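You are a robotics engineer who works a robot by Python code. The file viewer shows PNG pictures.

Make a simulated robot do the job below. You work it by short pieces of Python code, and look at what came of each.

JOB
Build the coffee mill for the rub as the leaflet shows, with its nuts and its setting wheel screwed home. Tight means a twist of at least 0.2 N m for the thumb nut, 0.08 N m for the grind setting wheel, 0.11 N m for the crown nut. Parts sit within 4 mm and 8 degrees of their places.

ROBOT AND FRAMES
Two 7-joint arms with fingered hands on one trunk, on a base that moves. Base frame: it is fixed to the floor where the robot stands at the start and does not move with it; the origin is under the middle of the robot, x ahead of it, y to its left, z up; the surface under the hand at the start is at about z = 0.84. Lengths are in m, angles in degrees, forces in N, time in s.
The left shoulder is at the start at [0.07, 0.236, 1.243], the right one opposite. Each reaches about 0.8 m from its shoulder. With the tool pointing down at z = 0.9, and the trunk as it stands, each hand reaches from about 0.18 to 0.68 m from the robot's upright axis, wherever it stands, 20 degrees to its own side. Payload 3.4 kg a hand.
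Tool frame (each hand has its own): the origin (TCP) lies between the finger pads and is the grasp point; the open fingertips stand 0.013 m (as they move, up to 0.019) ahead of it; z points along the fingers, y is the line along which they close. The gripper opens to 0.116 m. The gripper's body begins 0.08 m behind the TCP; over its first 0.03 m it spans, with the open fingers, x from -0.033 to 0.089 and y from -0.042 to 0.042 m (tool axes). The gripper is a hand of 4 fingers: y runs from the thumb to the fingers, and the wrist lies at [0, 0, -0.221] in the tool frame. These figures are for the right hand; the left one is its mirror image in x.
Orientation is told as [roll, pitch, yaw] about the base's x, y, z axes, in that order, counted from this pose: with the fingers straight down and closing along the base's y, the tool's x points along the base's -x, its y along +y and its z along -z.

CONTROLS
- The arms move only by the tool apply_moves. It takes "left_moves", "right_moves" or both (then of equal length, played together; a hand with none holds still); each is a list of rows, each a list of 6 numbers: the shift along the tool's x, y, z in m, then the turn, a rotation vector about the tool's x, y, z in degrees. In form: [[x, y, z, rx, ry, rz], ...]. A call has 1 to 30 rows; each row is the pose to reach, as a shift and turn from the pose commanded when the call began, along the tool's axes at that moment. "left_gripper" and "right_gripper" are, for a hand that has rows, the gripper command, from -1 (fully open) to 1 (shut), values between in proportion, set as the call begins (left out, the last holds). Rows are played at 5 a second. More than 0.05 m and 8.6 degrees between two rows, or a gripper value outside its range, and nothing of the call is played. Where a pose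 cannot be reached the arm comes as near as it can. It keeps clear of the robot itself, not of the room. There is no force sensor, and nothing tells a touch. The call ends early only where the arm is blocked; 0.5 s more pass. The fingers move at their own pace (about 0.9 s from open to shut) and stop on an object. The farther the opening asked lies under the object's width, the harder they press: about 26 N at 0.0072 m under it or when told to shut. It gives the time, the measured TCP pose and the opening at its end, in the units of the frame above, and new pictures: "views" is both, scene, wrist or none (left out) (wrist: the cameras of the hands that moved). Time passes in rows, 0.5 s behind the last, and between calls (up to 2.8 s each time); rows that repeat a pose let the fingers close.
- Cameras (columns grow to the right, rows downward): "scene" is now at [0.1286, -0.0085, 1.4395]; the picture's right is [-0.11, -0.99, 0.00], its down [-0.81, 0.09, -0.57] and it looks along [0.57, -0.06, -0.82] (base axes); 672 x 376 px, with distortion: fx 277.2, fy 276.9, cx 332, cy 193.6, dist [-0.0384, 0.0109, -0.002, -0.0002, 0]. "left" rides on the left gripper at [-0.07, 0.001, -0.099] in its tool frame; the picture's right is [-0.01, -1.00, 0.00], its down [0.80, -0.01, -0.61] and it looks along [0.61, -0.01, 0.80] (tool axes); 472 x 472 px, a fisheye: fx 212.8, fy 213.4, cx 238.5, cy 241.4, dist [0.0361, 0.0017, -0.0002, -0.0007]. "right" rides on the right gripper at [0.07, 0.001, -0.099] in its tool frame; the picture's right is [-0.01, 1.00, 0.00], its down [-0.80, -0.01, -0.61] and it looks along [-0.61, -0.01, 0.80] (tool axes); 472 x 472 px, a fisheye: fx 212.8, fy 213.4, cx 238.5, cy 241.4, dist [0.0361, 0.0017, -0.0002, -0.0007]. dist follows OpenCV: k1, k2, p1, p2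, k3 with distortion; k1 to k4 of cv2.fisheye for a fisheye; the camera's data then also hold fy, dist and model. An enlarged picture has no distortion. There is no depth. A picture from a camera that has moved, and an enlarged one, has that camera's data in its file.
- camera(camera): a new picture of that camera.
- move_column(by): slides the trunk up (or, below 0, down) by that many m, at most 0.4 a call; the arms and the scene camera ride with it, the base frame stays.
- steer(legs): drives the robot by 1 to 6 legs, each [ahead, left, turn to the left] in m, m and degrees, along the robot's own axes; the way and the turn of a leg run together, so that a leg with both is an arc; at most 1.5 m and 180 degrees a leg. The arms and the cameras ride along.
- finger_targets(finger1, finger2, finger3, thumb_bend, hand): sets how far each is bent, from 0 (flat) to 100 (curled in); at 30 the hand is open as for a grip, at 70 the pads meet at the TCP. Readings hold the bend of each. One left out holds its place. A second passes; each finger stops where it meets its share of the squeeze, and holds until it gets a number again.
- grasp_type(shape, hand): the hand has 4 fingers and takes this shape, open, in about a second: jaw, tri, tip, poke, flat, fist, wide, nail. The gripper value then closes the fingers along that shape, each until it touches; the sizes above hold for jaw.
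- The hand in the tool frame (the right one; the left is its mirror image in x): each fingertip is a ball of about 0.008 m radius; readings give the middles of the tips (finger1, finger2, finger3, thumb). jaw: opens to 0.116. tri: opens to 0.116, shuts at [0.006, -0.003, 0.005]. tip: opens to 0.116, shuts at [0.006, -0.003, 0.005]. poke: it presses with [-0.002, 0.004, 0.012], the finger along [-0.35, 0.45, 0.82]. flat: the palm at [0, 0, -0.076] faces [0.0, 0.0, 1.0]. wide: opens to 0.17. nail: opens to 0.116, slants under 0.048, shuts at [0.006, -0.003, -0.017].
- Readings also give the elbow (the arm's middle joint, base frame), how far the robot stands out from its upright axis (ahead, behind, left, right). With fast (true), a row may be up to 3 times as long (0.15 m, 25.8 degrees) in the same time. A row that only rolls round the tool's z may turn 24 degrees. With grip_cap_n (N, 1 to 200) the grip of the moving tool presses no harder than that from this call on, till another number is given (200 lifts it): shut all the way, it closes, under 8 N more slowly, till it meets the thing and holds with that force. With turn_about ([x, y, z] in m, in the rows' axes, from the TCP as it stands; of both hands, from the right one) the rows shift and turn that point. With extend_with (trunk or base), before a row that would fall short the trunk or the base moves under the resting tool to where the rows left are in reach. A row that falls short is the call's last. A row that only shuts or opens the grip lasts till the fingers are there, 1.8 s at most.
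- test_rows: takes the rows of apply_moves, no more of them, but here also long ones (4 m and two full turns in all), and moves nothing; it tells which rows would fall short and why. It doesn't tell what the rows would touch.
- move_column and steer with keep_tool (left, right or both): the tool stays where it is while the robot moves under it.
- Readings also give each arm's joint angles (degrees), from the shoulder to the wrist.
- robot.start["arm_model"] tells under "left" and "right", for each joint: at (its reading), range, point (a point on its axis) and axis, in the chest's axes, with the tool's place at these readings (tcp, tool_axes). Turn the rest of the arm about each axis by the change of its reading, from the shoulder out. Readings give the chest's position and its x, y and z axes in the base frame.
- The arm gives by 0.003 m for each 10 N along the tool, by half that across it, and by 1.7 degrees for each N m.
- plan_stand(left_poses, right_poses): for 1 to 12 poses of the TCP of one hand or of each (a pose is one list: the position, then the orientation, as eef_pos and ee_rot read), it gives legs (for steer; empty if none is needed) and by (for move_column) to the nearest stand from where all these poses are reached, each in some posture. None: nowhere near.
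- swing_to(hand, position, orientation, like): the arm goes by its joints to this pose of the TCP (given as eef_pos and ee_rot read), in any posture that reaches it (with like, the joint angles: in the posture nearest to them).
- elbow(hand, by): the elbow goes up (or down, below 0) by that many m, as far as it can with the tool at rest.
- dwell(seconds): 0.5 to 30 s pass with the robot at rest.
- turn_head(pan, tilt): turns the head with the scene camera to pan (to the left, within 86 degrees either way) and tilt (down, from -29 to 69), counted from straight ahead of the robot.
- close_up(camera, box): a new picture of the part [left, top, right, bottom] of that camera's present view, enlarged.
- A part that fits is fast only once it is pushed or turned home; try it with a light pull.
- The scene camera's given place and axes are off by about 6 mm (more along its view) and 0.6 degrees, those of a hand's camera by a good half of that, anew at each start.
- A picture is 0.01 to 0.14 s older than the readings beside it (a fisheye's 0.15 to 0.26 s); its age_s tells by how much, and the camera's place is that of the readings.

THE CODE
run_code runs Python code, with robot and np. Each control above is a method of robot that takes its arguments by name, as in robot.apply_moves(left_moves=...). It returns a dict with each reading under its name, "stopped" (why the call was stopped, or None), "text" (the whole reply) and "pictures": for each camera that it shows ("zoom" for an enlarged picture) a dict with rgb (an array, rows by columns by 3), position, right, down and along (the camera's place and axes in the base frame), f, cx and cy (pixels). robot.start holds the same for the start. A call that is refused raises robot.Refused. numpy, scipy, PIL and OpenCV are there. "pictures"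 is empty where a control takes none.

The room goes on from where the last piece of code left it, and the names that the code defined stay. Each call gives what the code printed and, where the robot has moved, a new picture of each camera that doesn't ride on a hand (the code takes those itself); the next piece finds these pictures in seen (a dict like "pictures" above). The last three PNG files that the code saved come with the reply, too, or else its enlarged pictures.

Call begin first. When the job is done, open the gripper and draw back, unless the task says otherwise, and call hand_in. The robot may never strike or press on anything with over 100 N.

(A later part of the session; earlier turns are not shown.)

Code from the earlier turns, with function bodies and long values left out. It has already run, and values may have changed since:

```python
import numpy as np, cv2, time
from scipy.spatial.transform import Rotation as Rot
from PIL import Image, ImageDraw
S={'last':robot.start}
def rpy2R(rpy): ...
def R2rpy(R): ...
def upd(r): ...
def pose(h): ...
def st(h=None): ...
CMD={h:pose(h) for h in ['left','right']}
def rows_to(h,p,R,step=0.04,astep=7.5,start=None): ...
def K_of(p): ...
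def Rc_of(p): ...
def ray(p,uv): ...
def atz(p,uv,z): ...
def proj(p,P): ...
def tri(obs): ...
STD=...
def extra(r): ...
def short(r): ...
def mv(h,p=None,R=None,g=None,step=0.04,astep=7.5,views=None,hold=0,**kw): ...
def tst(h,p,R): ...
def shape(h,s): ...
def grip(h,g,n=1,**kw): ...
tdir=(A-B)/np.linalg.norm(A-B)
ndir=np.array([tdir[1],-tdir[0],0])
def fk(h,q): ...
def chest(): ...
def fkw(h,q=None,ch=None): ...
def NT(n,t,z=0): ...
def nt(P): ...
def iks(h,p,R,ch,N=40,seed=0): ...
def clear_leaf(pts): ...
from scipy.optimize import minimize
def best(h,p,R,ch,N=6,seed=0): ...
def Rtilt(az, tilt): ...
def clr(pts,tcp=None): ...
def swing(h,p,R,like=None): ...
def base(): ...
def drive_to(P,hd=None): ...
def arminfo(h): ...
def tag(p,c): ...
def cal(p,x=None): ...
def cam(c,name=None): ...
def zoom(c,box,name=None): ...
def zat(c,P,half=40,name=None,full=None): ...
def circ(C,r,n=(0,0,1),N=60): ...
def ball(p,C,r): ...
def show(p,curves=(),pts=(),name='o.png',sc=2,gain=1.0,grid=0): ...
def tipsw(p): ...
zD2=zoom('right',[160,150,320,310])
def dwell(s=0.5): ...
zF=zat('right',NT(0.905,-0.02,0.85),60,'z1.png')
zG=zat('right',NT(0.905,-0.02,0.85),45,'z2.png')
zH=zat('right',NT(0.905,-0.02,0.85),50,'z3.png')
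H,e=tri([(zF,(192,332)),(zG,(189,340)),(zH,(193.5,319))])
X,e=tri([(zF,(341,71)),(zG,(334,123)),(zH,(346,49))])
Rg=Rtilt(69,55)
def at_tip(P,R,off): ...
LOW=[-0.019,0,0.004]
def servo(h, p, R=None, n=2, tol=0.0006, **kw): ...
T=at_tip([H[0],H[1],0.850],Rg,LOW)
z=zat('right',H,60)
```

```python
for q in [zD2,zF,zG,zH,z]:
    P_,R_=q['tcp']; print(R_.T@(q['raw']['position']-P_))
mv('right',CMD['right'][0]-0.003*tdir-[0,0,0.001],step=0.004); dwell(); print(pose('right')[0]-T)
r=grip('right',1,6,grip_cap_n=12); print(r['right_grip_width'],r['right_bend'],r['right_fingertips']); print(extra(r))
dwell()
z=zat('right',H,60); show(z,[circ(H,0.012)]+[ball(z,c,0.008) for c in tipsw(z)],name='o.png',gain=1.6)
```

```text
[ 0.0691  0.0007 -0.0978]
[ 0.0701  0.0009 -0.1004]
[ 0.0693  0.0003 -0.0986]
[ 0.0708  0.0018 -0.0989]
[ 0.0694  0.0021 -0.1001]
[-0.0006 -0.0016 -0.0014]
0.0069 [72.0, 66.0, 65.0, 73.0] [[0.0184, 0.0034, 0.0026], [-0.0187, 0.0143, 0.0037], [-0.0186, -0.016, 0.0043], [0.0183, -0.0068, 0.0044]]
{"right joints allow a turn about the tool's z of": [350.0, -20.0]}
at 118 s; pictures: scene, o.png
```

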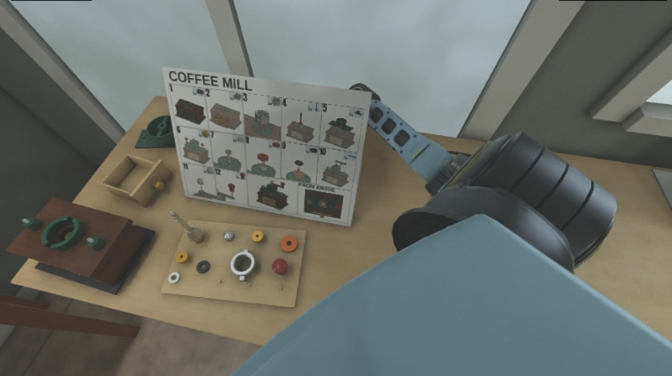

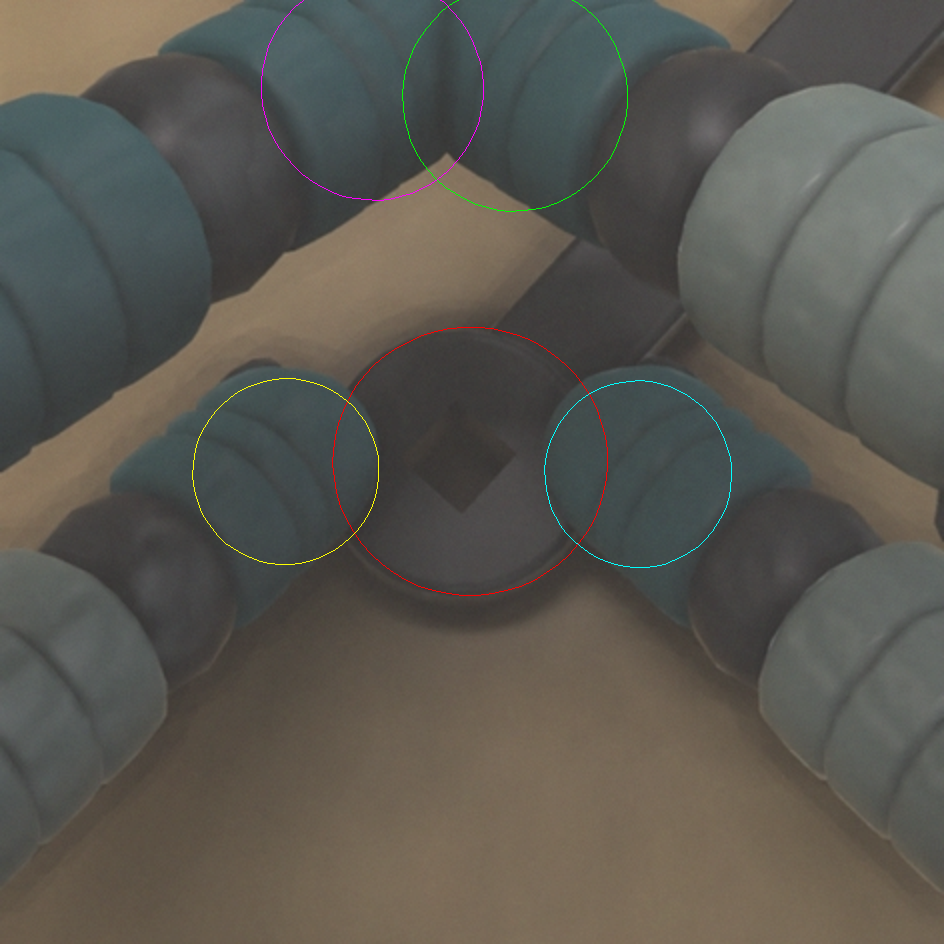

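```python
r=grip('right',0.25,3); dwell()
for k in range(5):
    mv('right',CMD['right'][0]-[0,0,0.0015]); r=dwell(0.5)
    P_,R_=pose('right'); tw=P_+np.array(r['right_fingertips'])@R_.T
    print(k,round(CMD['right'][0][2],4),P_[2],tw[1:3,2],r['right_ee_rot'],r['right_bend'],r['right_fingertips'][1:3])
    if P_[2]-CMD['right'][0][2]>0.003: break
z=zat('right',H,60); show(z,[circ(H,0.012)]+[ball(z,c,0.008) for c in tipsw(z)],name='o.png',gain=1.6)
```

```text
0 0.8654 0.8663 [0.8486 0.8488] [-0.1, 55.0, -111.1] [55.0, 55.0, 55.0, 55.0] [[-0.0191, 0.0302, 0.0036], [-0.0189, -0.0299, 0.0036]]
1 0.8639 0.8663 [0.8485 0.8477] [-0.3, 55.0, -111.3] [55.0, 55.0, 55.0, 55.0] [[-0.0191, 0.0302, 0.0036], [-0.0194, -0.0294, 0.0049]]
2 0.8624 0.8663 [0.8478 0.8477] [0.3, 55.0, -111.1] [55.0, 55.0, 55.0, 55.0] [[-0.0195, 0.0302, 0.0045], [-0.0191, -0.0299, 0.005]]
at 126 s; pictures: scene, o.png
```

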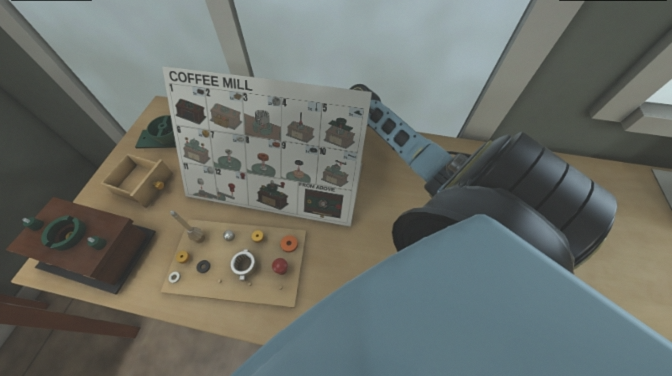

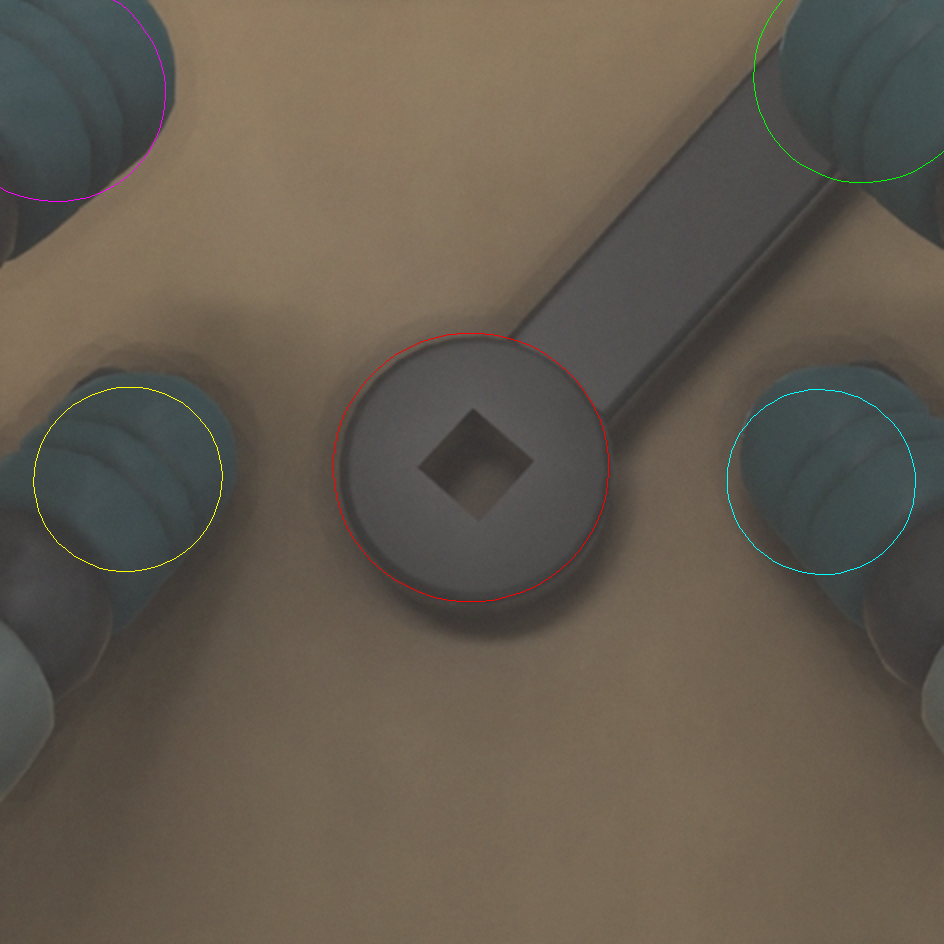

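```python
def g_of(w): return 1-w/0.058
mv('right',CMD['right'][0]+[0,0,0.002])
for w in [0.030,0.024,0.020]:
    r=grip('right',g_of(w),3); r=dwell(0.5)
    print(w,r['right_eef_pos'],r['right_grip_width'],r['right_bend'],r['right_fingertips'])
z=zat('right',H,60); show(z,[circ(H,0.012)]+[ball(z,c,0.008) for c in tipsw(z)],name='o.png',gain=1.6)
```

```text
0.03 [0.8237, -0.3543, 0.8673] 0.0304 [60.0, 59.0, 61.0, 59.0] [[0.0186, 0.0232, 0.0042], [-0.0197, 0.025, 0.0055], [-0.0194, -0.0225, 0.004], [0.0187, -0.0228, 0.0051]]
0.024 [0.8246, -0.3549, 0.8668] 0.0238 [62.0, 61.0, 61.0, 62.0] [[0.019, 0.0202, 0.0044], [-0.0193, 0.0226, 0.0053], [-0.0197, -0.0202, 0.005], [0.0184, -0.0199, 0.0052]]
0.02 [0.8242, -0.3545, 0.8665] 0.0195 [63.0, 63.0, 64.0, 63.0] [[0.0181, 0.0184, 0.0052], [-0.0185, 0.0183, 0.0047], [-0.0195, -0.0166, 0.004], [0.0192, -0.0189, 0.0048]]
at 132 s; pictures: scene, o.png
```

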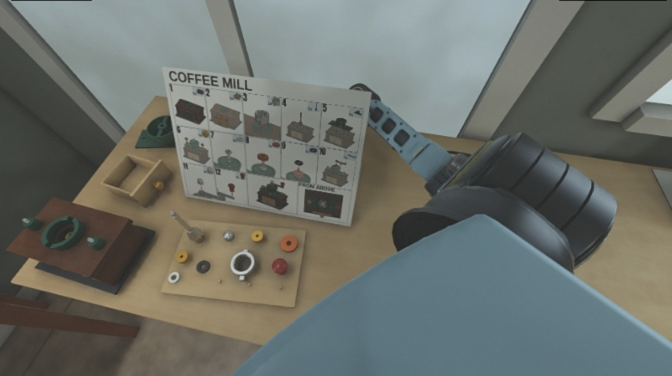

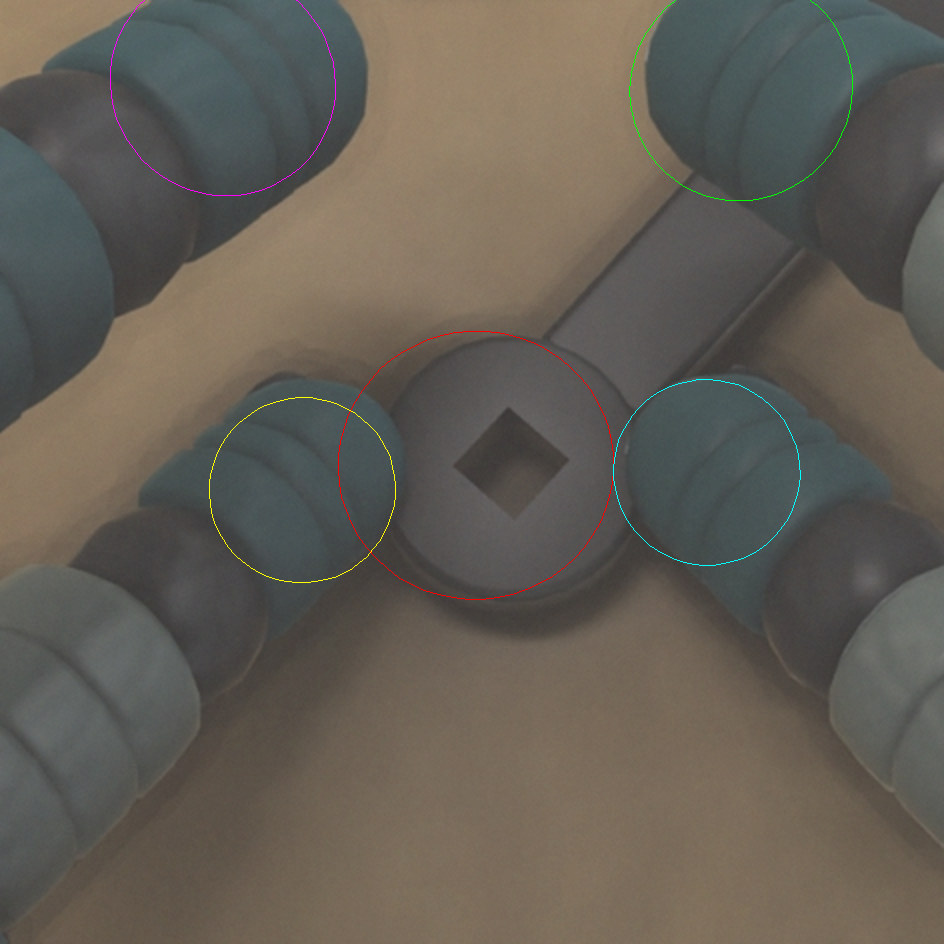

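```python
r=grip('right',g_of(0.0155),3); r=dwell(0.5); print(r['right_grip_width'],r['right_fingertips'])
mv('right',CMD['right'][0]+[0,0,0.008]-0.01*tdir,step=0.004)
mv('right',CMD['right'][0]-0.03*tdir,step=0.008); r=dwell(); print(r['right_grip_width'],r['right_fingertips']); arminfo('right')
z=zoom('right',[140,130,340,330]); show(z,[],name='o.png',gain=1.6)
```

```text
0.0145 [[0.0186, 0.0151, 0.0046], [-0.0188, 0.0155, 0.0046], [-0.0191, -0.0162, 0.0053], [0.0189, -0.016, 0.0049]]
0.0141 [[0.0186, 0.0151, 0.0046], [-0.019, 0.0159, 0.0051], [-0.0202, -0.0149, 0.0039], [0.0189, -0.016, 0.0049]]
tcp [ 0.8977 -0.0748  0.872 ] wrist [ 0.8952 -0.2571  1.0007] elbow [ 0.6593 -0.4479  1.0296] clr 0.103 [-0.5, 38.1, 10.7, 80.8, -95.6, 55.6, -153.6]
at 137 s; pictures: scene, o.png
```

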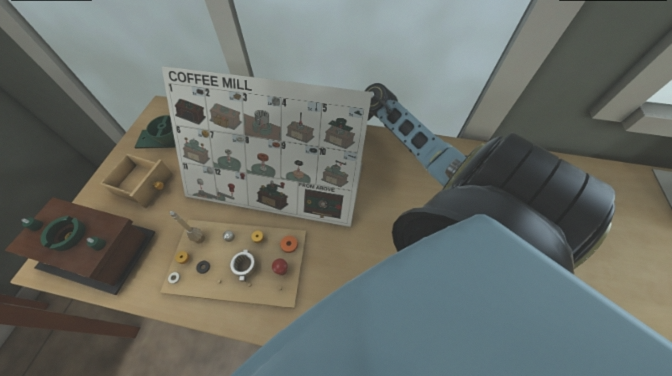

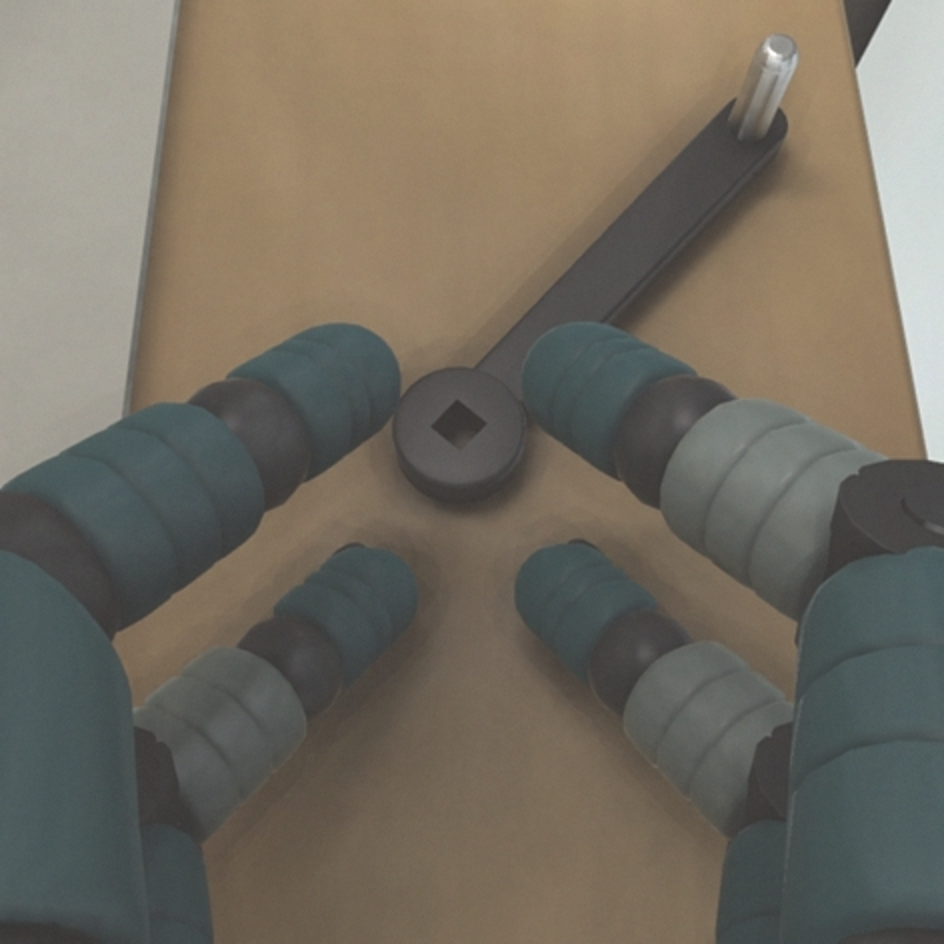

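```python
def px(u,v,sc=2): return ((u+0.5)/sc-0.5,(v+0.5)/sc-0.5)
H=atz(z,px(459,424),0.848); print(nt(H),nt(atz(z,px(755,132),0.847)))
grip('right',g_of(0.040),2)
T=at_tip([H[0],H[1],0.856],Rg,LOW)+0.001*tdir
mv('right',T,step=0.01); print(servo('right',T)); 
mv('right',CMD['right'][0]-[0,0,0.0075],step=0.004); dwell(); print(pose('right')[0])
r=grip('right',g_of(0.018),4); dwell(); print(r['right_grip_width'])
mv('right',CMD['right'][0]-0.03*tdir,step=0.005); r=dwell(); print(r['right_grip_width'],r['right_fingertips']); arminfo('right')
z=zoom('right',[140,130,340,330]); show(z,[],name='o.png',gain=1.6)
```

```text
[ 0.895  -0.0464  0.848 ] [0.9546 0.0175 0.847 ]
[ 0.0004 -0.0004 -0.0005]
[ 0.8203 -0.3566  0.8665]
0.0176
0.0184 [[0.019, 0.0174, 0.0048], [-0.0189, 0.0174, 0.0049], [-0.0194, -0.0177, 0.0054], [0.0195, -0.0174, 0.0034]]
tcp [ 0.8954 -0.067   0.8666] wrist [ 0.8932 -0.2507  0.9942] elbow [ 0.6601 -0.4441  1.0284] clr 0.1 [0.7, 38.0, 8.8, 79.5, -95.3, 54.3, -153.9]
at 148 s; pictures: scene, o.png
```

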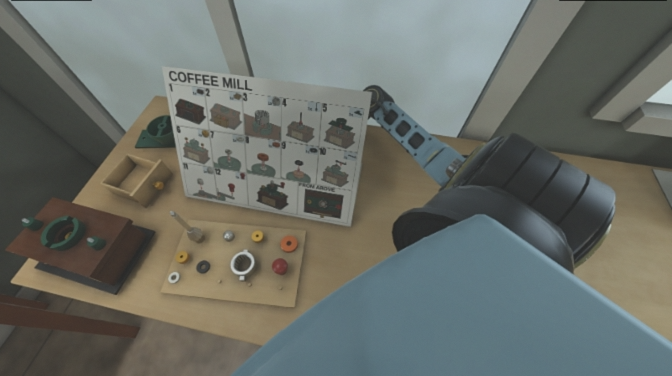

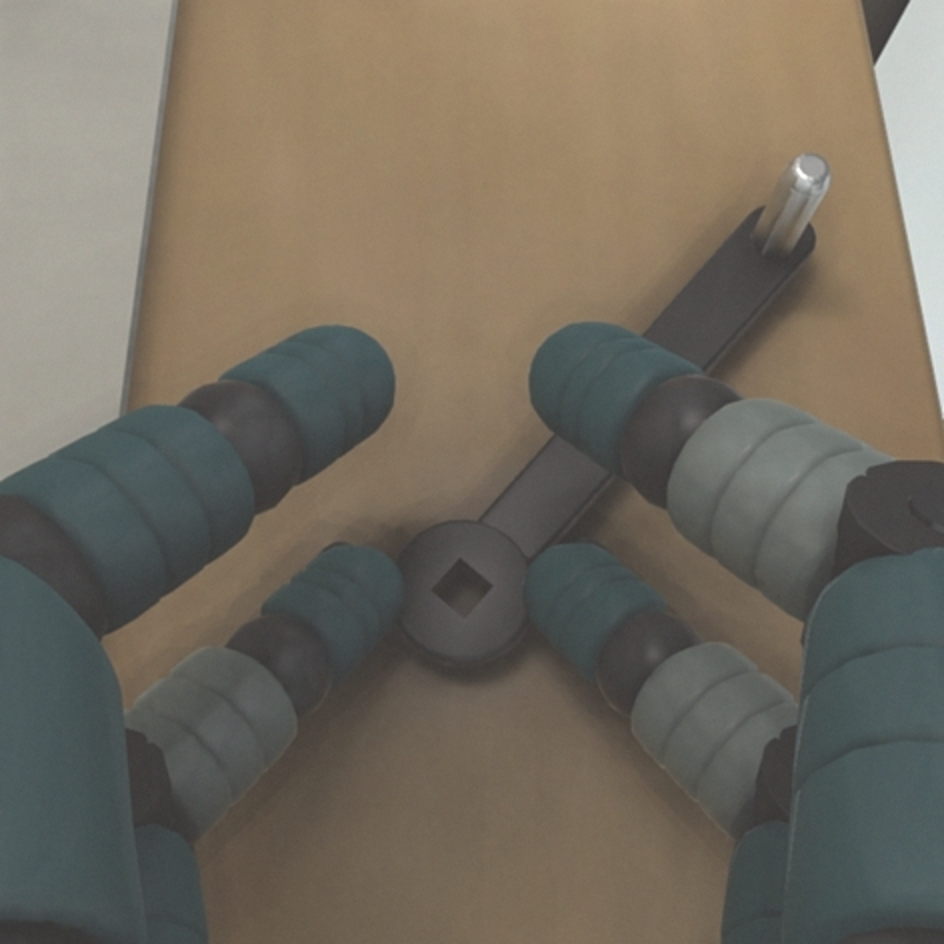

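```python
def slide(h,d,zt,step=0.008,R=None):
    e=zt-pose(h)[0][2]
    mv(h,CMD[h][0]+d+[0,0,np.clip(e,-0.002,0.002)],R,step=step); r=dwell(); print(r[h+'_grip_width'],end=' '); arminfo(h)
ims=[]
for k in range(4):
    slide('right',-0.07*tdir-0.003*ndir,0.8668)
    ims.append(zoom('right',[140,130,340,330])['rgb'])
def mosaic(ims,name='m.png',n=2,gain=1.4):
    h,w=ims[0].shape[:2]; rows=(len(ims)+n-1)//n; M=np.zeros((rows*h,n*w,3),np.uint8)
    for i,im in enumerate(ims): M[i//n*h:(i//n+1)*h,i%n*w:(i%n+1)*w]=np.clip(np.array(im)[:h,:w]*gain,0,255)
    Image.fromarray(M).save(name)
mosaic(ims)
```

```text
0.0182 tcp [ 0.8913 -0.1379  0.8683] wrist [ 0.8898 -0.3198  0.9954] elbow [ 0.6389 -0.4886  1.034 ] clr 0.143 [-12.6, 38.9, 20.3, 85.1, -89.4, 57.8, -159.2]
0.018 tcp [ 0.8869 -0.2067  0.8668] wrist [ 0.8855 -0.3899  0.995 ] elbow [ 0.616  -0.5241  1.0427] clr 0.194 [-23.8, 38.0, 31.1, 87.1, -83.3, 62.3, -166.1]
0.018 tcp [ 0.8849 -0.2774  0.8659] wrist [ 0.8829 -0.4596  0.9948] elbow [ 0.5874 -0.5257  1.0297] clr 0.244 [-25.4, 30.8, 44.8, 85.2, -86.5, 75.2, -172.8]
STOPPED/SHORT None {'right hand out of reach, approached as far as the arm can': 'row 1 (row 1: joint 7 at its end (1 is at the shoulder); short by 0.009 m and 0.0 degrees)', "right joints allow a turn about the tool's z of": [350.0, 0.0]}
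Traceback (most recent call last):
  File "code38", line 7, in <module>
    slide('right',-0.07*tdir-0.003*ndir,0.8668)
    ~~~~~^^^^^^^^^^^^^^^^^^^^^^^^^^^^^^^^^^^^^^
  File "code38", line 4, in slide
    mv(h,CMD[h][0]+d+[0,0,np.clip(e,-0.002,0.002)],R,step=step); r=dwell(); print(r[h+'_grip_width'],end=' '); arminfo(h)
    ~~^^^^^^^^^^^^^^^^^^^^^^^^^^^^^^^^^^^^^^^^^^^^^^^^^^^^^^^^^
  File "code11", line 21, in mv
    print('STOPPED/SHORT',r['stopped'],extra(r)); CMD[h]=pose(h); raise RuntimeError('move short')
                                                                  ^^^^^^^^^^^^^^^^^^^^^^^^^^^^^^^^
RuntimeError: move short
at 157 s; pictures: scene, 200_zoom.png, 203_zoom.png, 206_zoom.png
```

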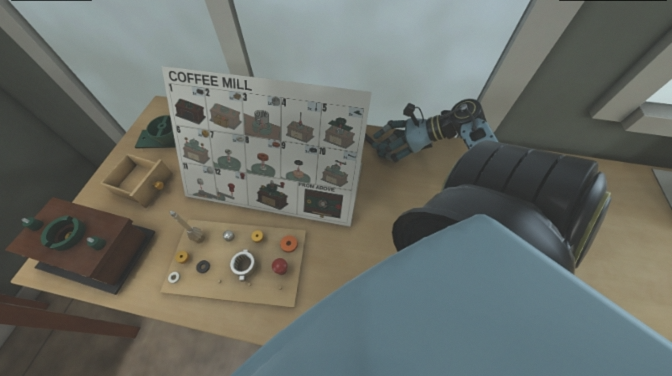

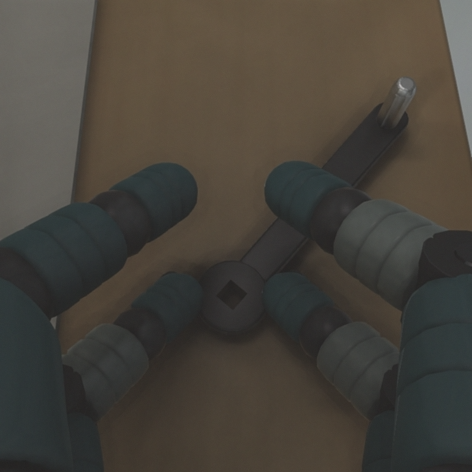

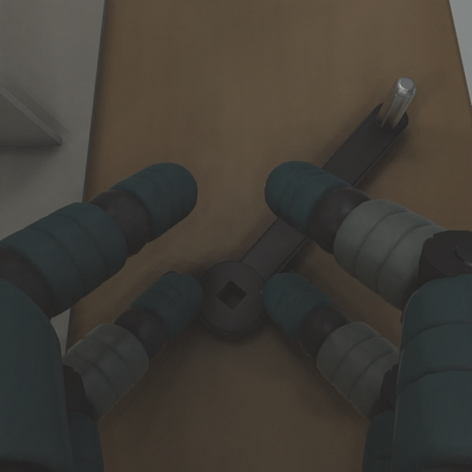

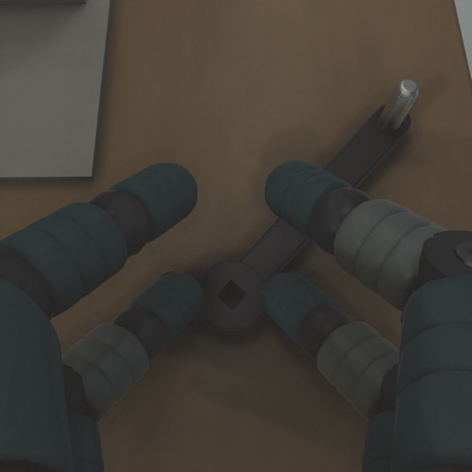

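```python
def lowtip(): P_,R_=pose('right'); return P_+R_@np.array(LOW)
print(nt(lowtip()))
def slide2(n_,t_,az,zt=0.8487):
    R=Rtilt(az,55); T=at_tip(NT(n_,t_,zt),R,LOW)
    e=pose('right')[0]-CMD['right'][0]
    mv('right',T-[0,0,np.clip(e[2],-0.002,0.002)],R,step=0.008,astep=3); r=dwell(); print(r['right_grip_width'],nt(lowtip()),end=' '); arminfo('right')
    ims.append(zoom('right',[140,130,340,330])['rgb'])
ims=[]
slide2(0.865,-0.31,55)
slide2(0.82,-0.35,40)
slide2(0.74,-0.37,25)
slide2(0.66,-0.37,15)
mosaic(ims)
```

```text
[ 0.8853 -0.2851  0.8481]
0.0177 [ 0.8623 -0.3097  0.8502] tcp [ 0.8642 -0.3022  0.868 ] wrist [ 0.8211 -0.4793  0.9952] elbow [ 0.5232 -0.5387  1.0207] clr 0.25 [-33.9, 19.1, 50.7, 99.6, -91.6, 66.9, -163.3]
0.018 [ 0.8189 -0.3495  0.8493] tcp [ 0.8226 -0.3428  0.8672] wrist [ 0.7335 -0.5043  0.9945] elbow [ 0.4328 -0.5392  1.0303] clr 0.264 [-43.0, 2.6, 54.5, 113.8, -95.6, 57.6, -157.5]
0.0179 [ 0.7375 -0.3685  0.8487] tcp [ 0.7428 -0.3629  0.8665] wrist [ 0.6161 -0.4968  0.9959] elbow [ 0.3306 -0.5366  1.0949] clr 0.276 [-61.6, -14.8, 44.8, 129.7, -96.3, 37.6, -155.8]
STOPPED/SHORT None {'right hand out of reach, approached as far as the arm can': "row 1 (row 1: the arm would meet the robot's body; short by 0.007 m and 1.0 degrees)", "right joints allow a turn about the tool's z of": [0.0, -10.0]}
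Traceback (most recent call last):
  File "code39", line 13, in <module>
    slide2(0.66,-0.37,15)
    ~~~~~~^^^^^^^^^^^^^^^
  File "code39", line 7, in slide2
    mv('right',T-[0,0,np.clip(e[2],-0.002,0.002)],R,step=0.008,astep=3); r=dwell(); print(r['right_grip_width'],nt(lowtip()),end=' '); arminfo('right')
    ~~^^^^^^^^^^^^^^^^^^^^^^^^^^^^^^^^^^^^^^^^^^^^^^^^^^^^^^^^^^^^^^^^^
  File "code11", line 21, in mv
    print('STOPPED/SHORT',r['stopped'],extra(r)); CMD[h]=pose(h); raise RuntimeError('move short')
                                                                  ^^^^^^^^^^^^^^^^^^^^^^^^^^^^^^^^
RuntimeError: move short
at 166 s; pictures: scene, 211_zoom.png, 214_zoom.png, 217_zoom.png
```

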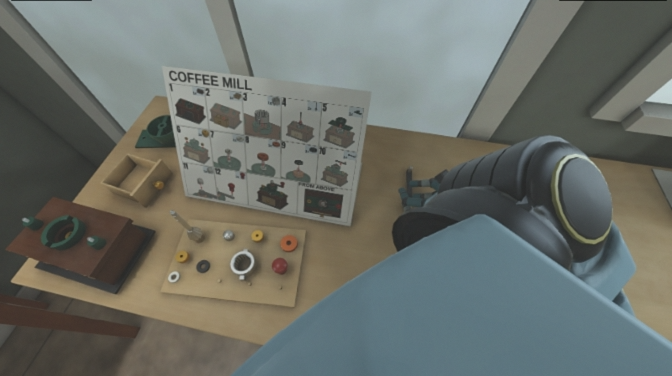

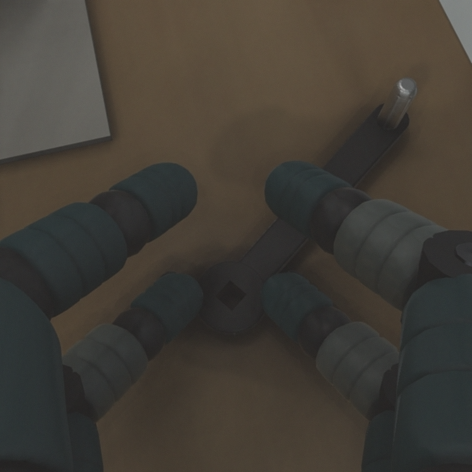

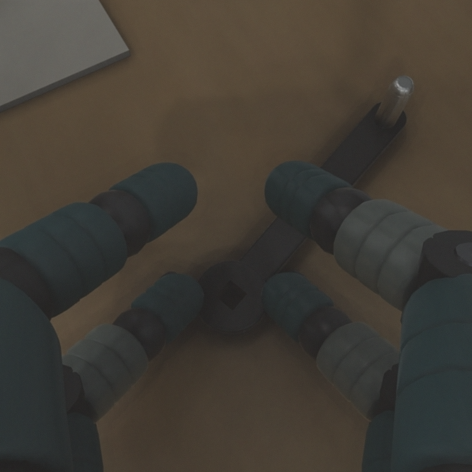

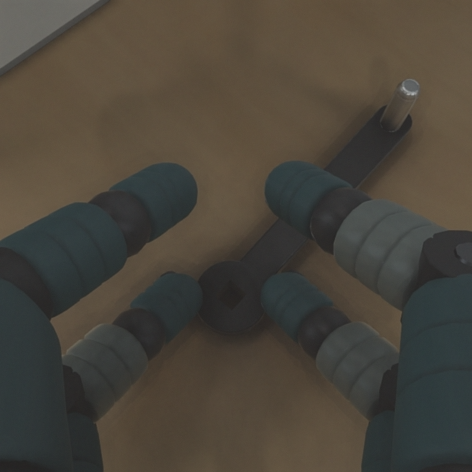

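```python
print(nt(lowtip()))
b=nt(base()[0])
drive_to(NT(b[0]-0.10,b[1])); dwell(); print(nt(lowtip())); ims=[zoom('right',[140,130,340,330])['rgb']]
drive_to(NT(b[0]-0.23,b[1])); dwell(); print(nt(lowtip())); ims.append(zoom('right',[140,130,340,330])['rgb'])
grip('right',g_of(0.045),2)
mv('right',CMD['right'][0]+[0,0,0.06],step=0.01); dwell()
ims.append(zoom('right',[140,130,340,330])['rgb']); mosaic(ims)
st()
```

```text
[ 0.7373 -0.3686  0.8488]
base [0.0437, -0.3431, 35.3] [ 0.1641 -0.3045  0.    ] None {}
[ 0.6361 -0.3716  0.8492]
base [-0.0715, -0.2856, 35.3] [ 0.0359 -0.2922  0.    ] None {}
[ 0.5063 -0.3656  0.849 ]
Traceback (most recent call last):
  File "code40", line 8, in <module>
    ims.append(zoom('right',[140,130,340,330])['rgb']); mosaic(ims)
                                                        ^^^^^^
NameError: name 'mosaic' is not defined
at 178 s; pictures: scene, 222_zoom.png, 225_zoom.png, 229_zoom.png
```

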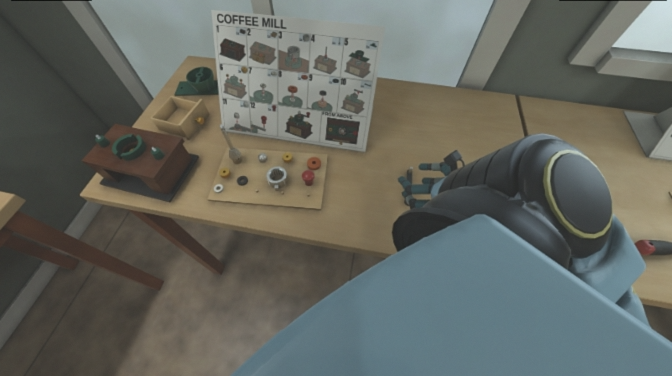

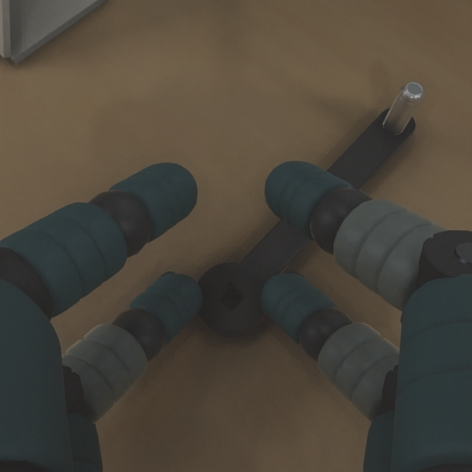

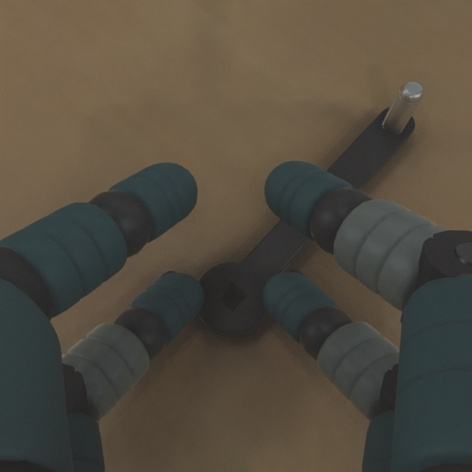

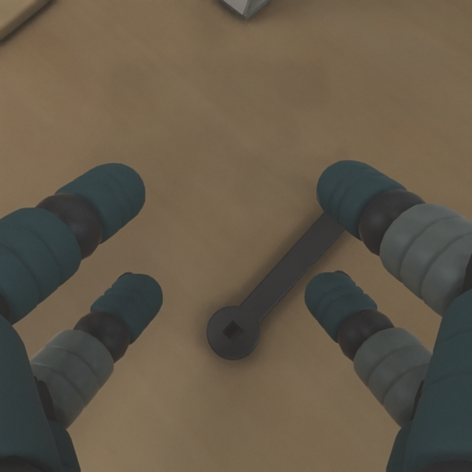

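```python
def mosaic(ims,name='m.png',n=2,gain=1.4):
    h,w=np.array(ims[0]).shape[:2]; rows=(len(ims)+n-1)//n; M=np.zeros((rows*h,n*w,3),np.uint8)
    for i,im in enumerate(ims):
        a=np.clip(np.array(im)[:h,:w]*gain,0,255); M[i//n*h:i//n*h+a.shape[0],i%n*w:i%n*w+a.shape[1]]=a
    Image.fromarray(M).save(name)
def column(by):
    r=upd(robot.move_column(by=by)); dwell()
    for hh in ['left','right']: CMD[hh]=pose(hh)
    return r
def rob(x,y,z):
    b,h=base(); return b+Rot.from_euler('z',h,degrees=True).apply([x,y,0])+[0,0,z]
column(0.10)
swing('right',rob(0.30,-0.30,1.12),[0,0,35],like=[60,70,-80,125,-75,95,30]); st('right'); print(S['last']['right_elbow'])
drive_to(NT(0.02,-0.25),-21)
drive_to(NT(0.06,0.23))
r=upd(robot.turn_head(pan=0,tilt=52)); st()
```

```text
right [0.3474, -0.3575, 1.1191] [0.3, 0.0, 35.1] w 0.0455 jaw bend [54.0, 54.0, 54.0, 54.0] J [0.5, 128.3, -9.7, 143.0, -70.4, 55.1, 133.2]
t 186.0 stopped None chest [-0.0712, -0.2864, 1.3402] base [-0.0715, -0.2857, 35.3]
[0.2685, -0.6042, 1.5056]
base [-0.0715, -0.2439, -21.6] [ 0.0209 -0.2533  0.    ] None {}
base [0.1411, 0.1857, -21.9] [0.0649 0.224  0.    ] None {}
left [0.5211, 0.3869, 1.2476] [0.1, -0.1, -21.9] w 0.116 jaw bend [30.0, 30.0, 30.0, 30.0] J [128.6, 96.1, -96.6, 138.0, -67.9, 113.7, -43.1]
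right [0.3066, -0.2045, 1.1194] [0.2, 0.1, -22.0] w 0.0455 jaw bend [54.0, 54.0, 54.0, 54.0] J [0.5, 128.3, -9.6, 143.0, -70.3, 55.2, 133.2]
t 194.3 stopped None chest [0.1396, 0.1843, 1.3411] base [0.1411, 0.1858, -21.9]
at 194 s; pictures: scene
```

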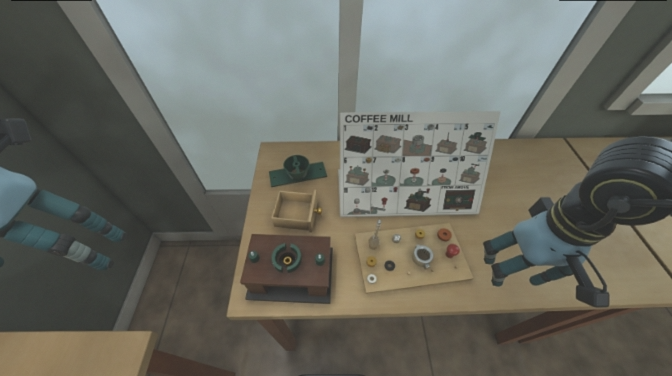

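```python
YAW0=-21.06
def Y(yaw,pitch=0,roll=0): return Rot.from_euler('z',yaw+YAW0,degrees=True).as_matrix()@rpy2R([roll,pitch,0])
def yaw_of(R): return R2rpy(R)[2]-YAW0
mv('right',NT(0.48,0.0,1.02),Y(0),g=-1); dwell(); st('right'); print(extra(S['last']),S['last']['right_elbow'])
f=cam('right','r.png')
z1=zat('right',NT(0.49,0.0,0.85),95,'z1.png',f)
```

```text
right [0.4496, -0.1702, 1.0208] [-0.1, -0.3, -21.1] w 0.1162 jaw bend [30.0, 30.0, 29.0, 29.0] J [-57.5, 142.0, 32.1, 114.1, -77.5, 48.3, 147.3]
t 196.5 stopped None chest [0.1416, 0.185, 1.3404] base [0.1411, 0.1858, -21.9]
{"right joints allow a turn about the tool's z of": [20.0, -320.0], 'right hand out of reach, approached as far as the arm can': "row 1 (row 1: the arm would meet the robot's body; short by 0.007 m and 1.0 degrees)", "left joints allow a turn about the tool's z of": [130.0, -210.0]} [0.2431, -0.2807, 1.4408]
at 197 s; pictures: scene, r.png, z1.png
```

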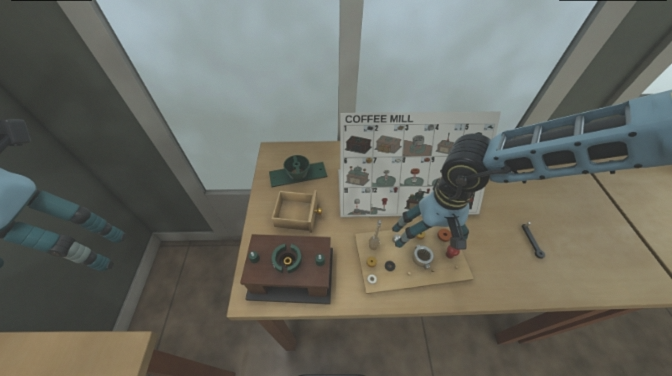

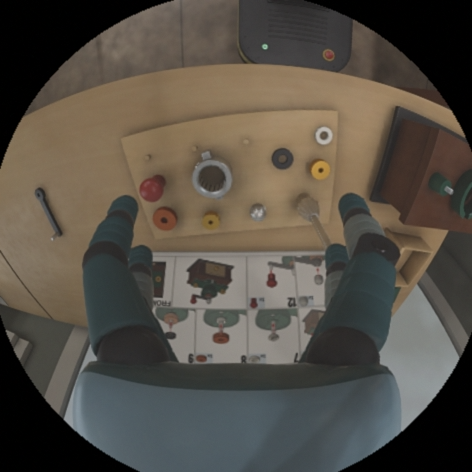

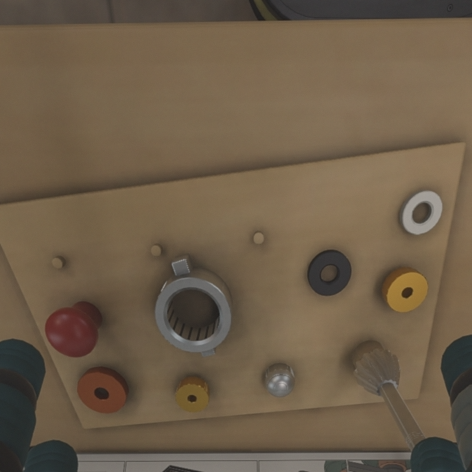

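```python
from scipy.ndimage import map_coordinates, gaussian_filter
def upd(r):
    if 'left_eef_pos' in r or 'right_eef_pos' in r:
        d={k:v for k,v in S['last'].items() if any(k.startswith(s_) for s_ in STD[1:]) or k=='t'}; d.update(r); S['last']=d
    return r
def grads(p,sig=1.0):
    im=gaussian_filter(p['rgb'].astype(float),(sig,sig,0)); return np.gradient(im,axis=1),np.gradient(im,axis=0)
def cscore(p,G,curves,cap=6):
    s=0;n=0
    for c in curves:
        uv=proj(p,c); t=np.gradient(uv,axis=0); t/=np.linalg.norm(t,axis=1)[:,None]+1e-9
        g=np.array([map_coordinates(G[0][...,k],[uv[:,1],uv[:,0]],order=1)*t[:,1]-map_coordinates(G[1][...,k],[uv[:,1],uv[:,0]],order=1)*t[:,0] for k in range(3)])
        m=np.sqrt((g**2).mean(0)); s+=np.sum(np.log1p(m/cap*3)); n+=len(m)
    return s/n
def fitc(p,C,rs,search=0.004,st_=0.001,fitr=False,dzs=None):
    # horizontal circles of radii rs (at C+dz); returns centre in the plane z=C[2]
    rs=np.atleast_1d(rs); C=np.array(C,float); dzs=np.zeros(len(rs)) if dzs is None else dzs
    mpp=np.linalg.norm(C-p['position'])/p['f']
    G=grads(p,max(1.0,0.6*st_/mpp)); best=None
    def cur(x): return [circ(C+[x[0],x[1],dz],r*(1+(x[2]*100 if fitr else 0)),N=48) for r,dz in zip(rs,dzs)]
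    for dx in np.arange(-search,search+1e-9,st_):
        for dy in np.arange(-search,search+1e-9,st_):
            s_=cscore(p,G,cur([dx,dy,0]),3)
            if best is None or s_>best[0]: best=(s_,dx,dy)
    x=np.array([best[1],best[2],0.])
    for sig in (max(1.0,0.5*st_/mpp),1.0):
        G=grads(p,sig)
        o=minimize(lambda x:-cscore(p,G,cur(x))+(0 if fitr else 1e4*x[2]**2),x,method='Nelder-Mead',options=dict(initial_simplex=x+np.vstack([np.zeros(3),np.eye(3)*0.0003]),xatol=2e-5,fatol=1e-4)); x=o.x
    return C+[x[0],x[1],0],rs*(1+(x[2]*100 if fitr else 0)),-o.fun
W0=atz(z1,(422,212),0.848); print(nt(W0))
zs=[zat('right',P,40,None,f) for P in [W0,atz(z1,(329,272),0.848),atz(z1,(102,390),0.853),atz(z1,(192,396),0.857),atz(z1,(195,315),0.87),atz(z1,(377,368),0.88)]]
mosaic([q['rgb'] for q in zs],n=3,gain=1.3)
```

```text
[0.4481 0.1128 0.848 ]
at 197 s; pictures: m.png
```

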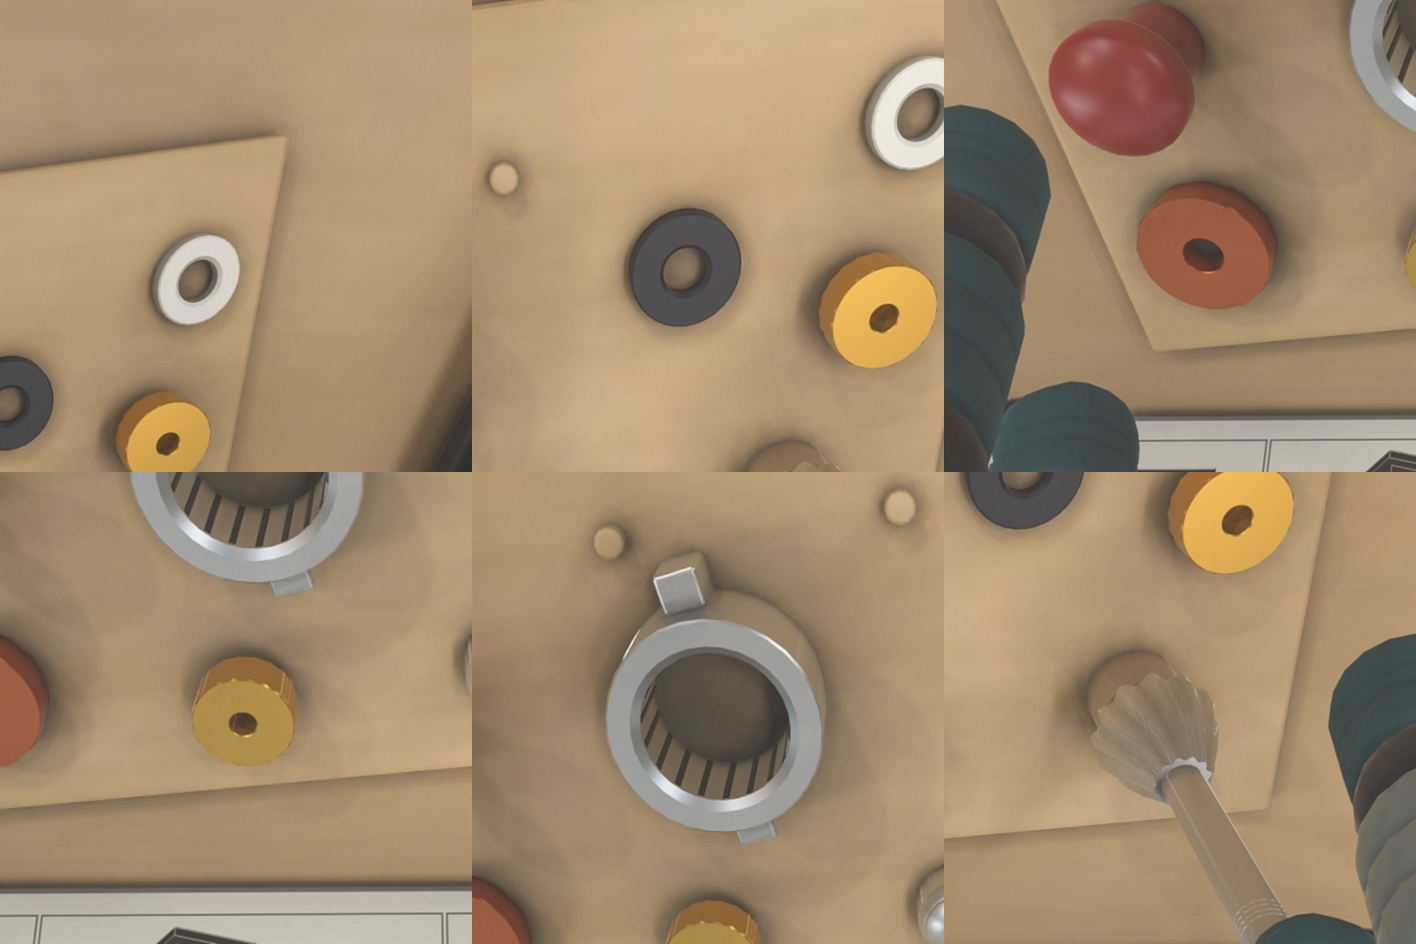

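```python
FEAT={'white':[atz(zs[0],(197,279),0.848),0.011],'black':[atz(zs[1],(685-472,268),0.848),0.0125],'nutA':[atz(zs[1],(883-472,317),0.858),0.011],
      'nutB':[atz(zs[3],(243,722-472),0.858),0.011],'wheel':[atz(zs[2],(1204-944,255),0.853),0.016],'ring':[atz(zs[4],(714-472,724-472),0.872),0.021]}
for k,q in zip(['white','black','nutA','nutB','wheel','ring'],[zs[0],zs[1],zs[1],zs[3],zs[2],zs[4]]):
    C,r_,sc=fitc(q,FEAT[k][0],FEAT[k][1],0.001,0.0005,True); FEAT[k]=[C,float(r_[0])]; print(k,nt(C),r_,round(sc,2))
def occl(p,P,m=0.02):
    # is the line of sight to P near the fingers / palm?
    P_,R_=p['tcp']; o=R_.T@(p['position']-P_); q=R_.T@(np.array(P)-P_); L=o+(q-o)*np.linspace(0.05,1,60)[:,None]
    d=1
    for tp in p['tips']:
        F=tp+(np.array([tp[0],np.sign(tp[1])*0.045,-0.08])-tp)*np.linspace(0,1,12)[:,None]
        d=min(d,np.min(np.linalg.norm(L[:,None]-F[None],axis=2)))
    u,v=proj(p,P)
    return d<m or v>335 or np.hypot(u-238,v-241)>215
VIEWS={'right':[],'left':[]}
def grab(h,feats):
    dwell(0.7); f=cam(h); out={}
    for k in feats:
        if not occl(f,FEAT[k][0]): out[k]=zat(h,FEAT[k][0],40,None,f)
    VIEWS[h].append((f,out)); print(nt(pose(h)[0]),round(yaw_of(pose(h)[1])),list(out),S['last'][h+'_joint angles'])
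grab('right',FEAT)
for P,yw in [((0.50,-0.02,1.0),45),((0.50,0.0,1.0),90),((0.46,0.0,1.0),135),((0.44,0.02,1.0),180),((0.47,-0.03,1.0),225),((0.49,0.0,1.0),270)]:
    mv('right',NT(*P),Y(yw)); grab('right',FEAT)
```

```text
white [0.4486 0.1128 0.848 ] [0.0116] 2.32
black [0.4838 0.0603 0.848 ] [0.0149] 1.71
nutA [0.4935 0.1117 0.858 ] [0.0129] 1.96
nutB [ 0.5751 -0.0379  0.858 ] [0.013] 1.16
wheel [ 0.5734 -0.1107  0.853 ] [0.016] 0.09
ring [ 0.5038 -0.0292  0.872 ] [0.0194] 1.59
[0.4806 0.0026 1.0208] 0 ['white', 'black', 'nutA', 'nutB', 'wheel', 'ring'] [-57.5, 142.0, 32.1, 114.1, -77.5, 48.3, 147.2]
[ 0.5018 -0.0167  1.0012] 45 ['black', 'nutA', 'nutB', 'wheel', 'ring'] [-64.2, 139.0, 34.7, 107.5, -79.9, 49.2, 97.5]
[0.5023 0.0028 1.0023] 90 ['white', 'black', 'nutA', 'nutB', 'wheel', 'ring'] [-66.2, 140.5, 38.5, 107.2, -80.4, 51.4, 55.1]
[0.4629 0.0021 1.0018] 135 ['white', 'black', 'nutA', 'nutB', 'ring'] [-63.9, 136.3, 36.5, 117.0, -87.6, 51.2, 17.8]
[0.4427 0.0219 1.0001] 180 ['white', 'black', 'nutA', 'nutB', 'ring'] [-63.9, 137.9, 37.1, 121.4, -90.4, 50.9, -20.5]
[ 0.4717 -0.0298  1.0008] -135 ['white', 'black', 'nutA', 'nutB', 'wheel', 'ring'] [-61.5, 133.2, 32.7, 114.5, -84.9, 50.1, -79.8]
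[0.4919 0.002  0.9997] -90 ['white', 'black', 'nutA', 'nutB', 'wheel', 'ring'] [-65.9, 139.7, 37.7, 109.6, -82.3, 50.8, -122.8]
at 213 s; pictures: scene, 305_zoom.png, 306_zoom.png, 307_zoom.png
```

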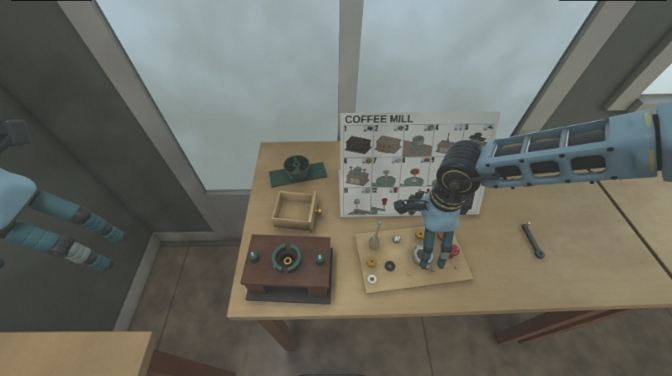

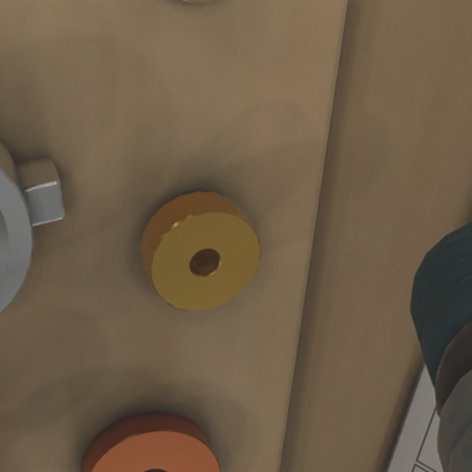

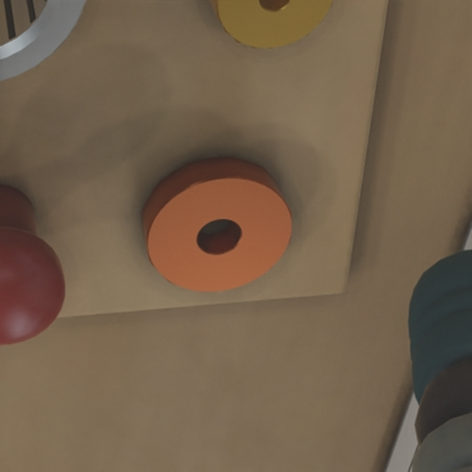

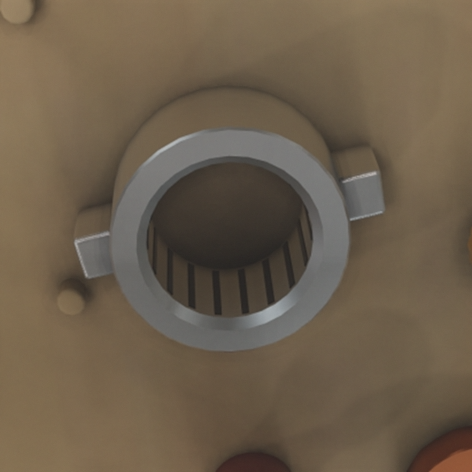

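```python
def radial(p,C,rmax=0.028):
    G=grads(p,1.0); rs=np.arange(0.002,rmax,0.0001); sc=np.array([cscore(p,G,[circ(C,r,N=48)]) for r in rs])
    i=[j for j in range(2,len(rs)-2) if sc[j]==sc[max(0,j-4):j+5].max()]; i=sorted(i,key=lambda j:-sc[j])[:4]
    return [(round(rs[j],4),round(sc[j],2)) for j in sorted(i)]
for k in FEAT: print(k,radial(VIEWS['right'][0][1][k],FEAT[k][0]))
```

```text
white [(np.float64(0.0025), np.float64(0.78)), (np.float64(0.0056), np.float64(2.31)), (np.float64(0.0116), np.float64(2.35)), (np.float64(0.0134), np.float64(0.78))]
black [(np.float64(0.005), np.float64(1.13)), (np.float64(0.0062), np.float64(0.79)), (np.float64(0.0132), np.float64(0.48)), (np.float64(0.0148), np.float64(1.65))]
nutA [(np.float64(0.0036), np.float64(2.31)), (np.float64(0.0129), np.float64(1.91)), (np.float64(0.0184), np.float64(0.44)), (np.float64(0.0204), np.float64(0.41))]
nutB [(np.float64(0.0035), np.float64(1.95)), (np.float64(0.013), np.float64(1.1)), (np.float64(0.0198), np.float64(0.53)), (np.float64(0.0217), np.float64(0.37))]
wheel [(np.float64(0.0059), np.float64(1.63)), (np.float64(0.019), np.float64(1.29)), (np.float64(0.0236), np.float64(0.52)), (np.float64(0.027), np.float64(0.45))]
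ring [(np.float64(0.0167), np.float64(1.2)), (np.float64(0.0177), np.float64(0.8)), (np.float64(0.0194), np.float64(1.59)), (np.float64(0.0245), np.float64(1.51))]
at 213 s; pictures: none, as the robot has not moved
```

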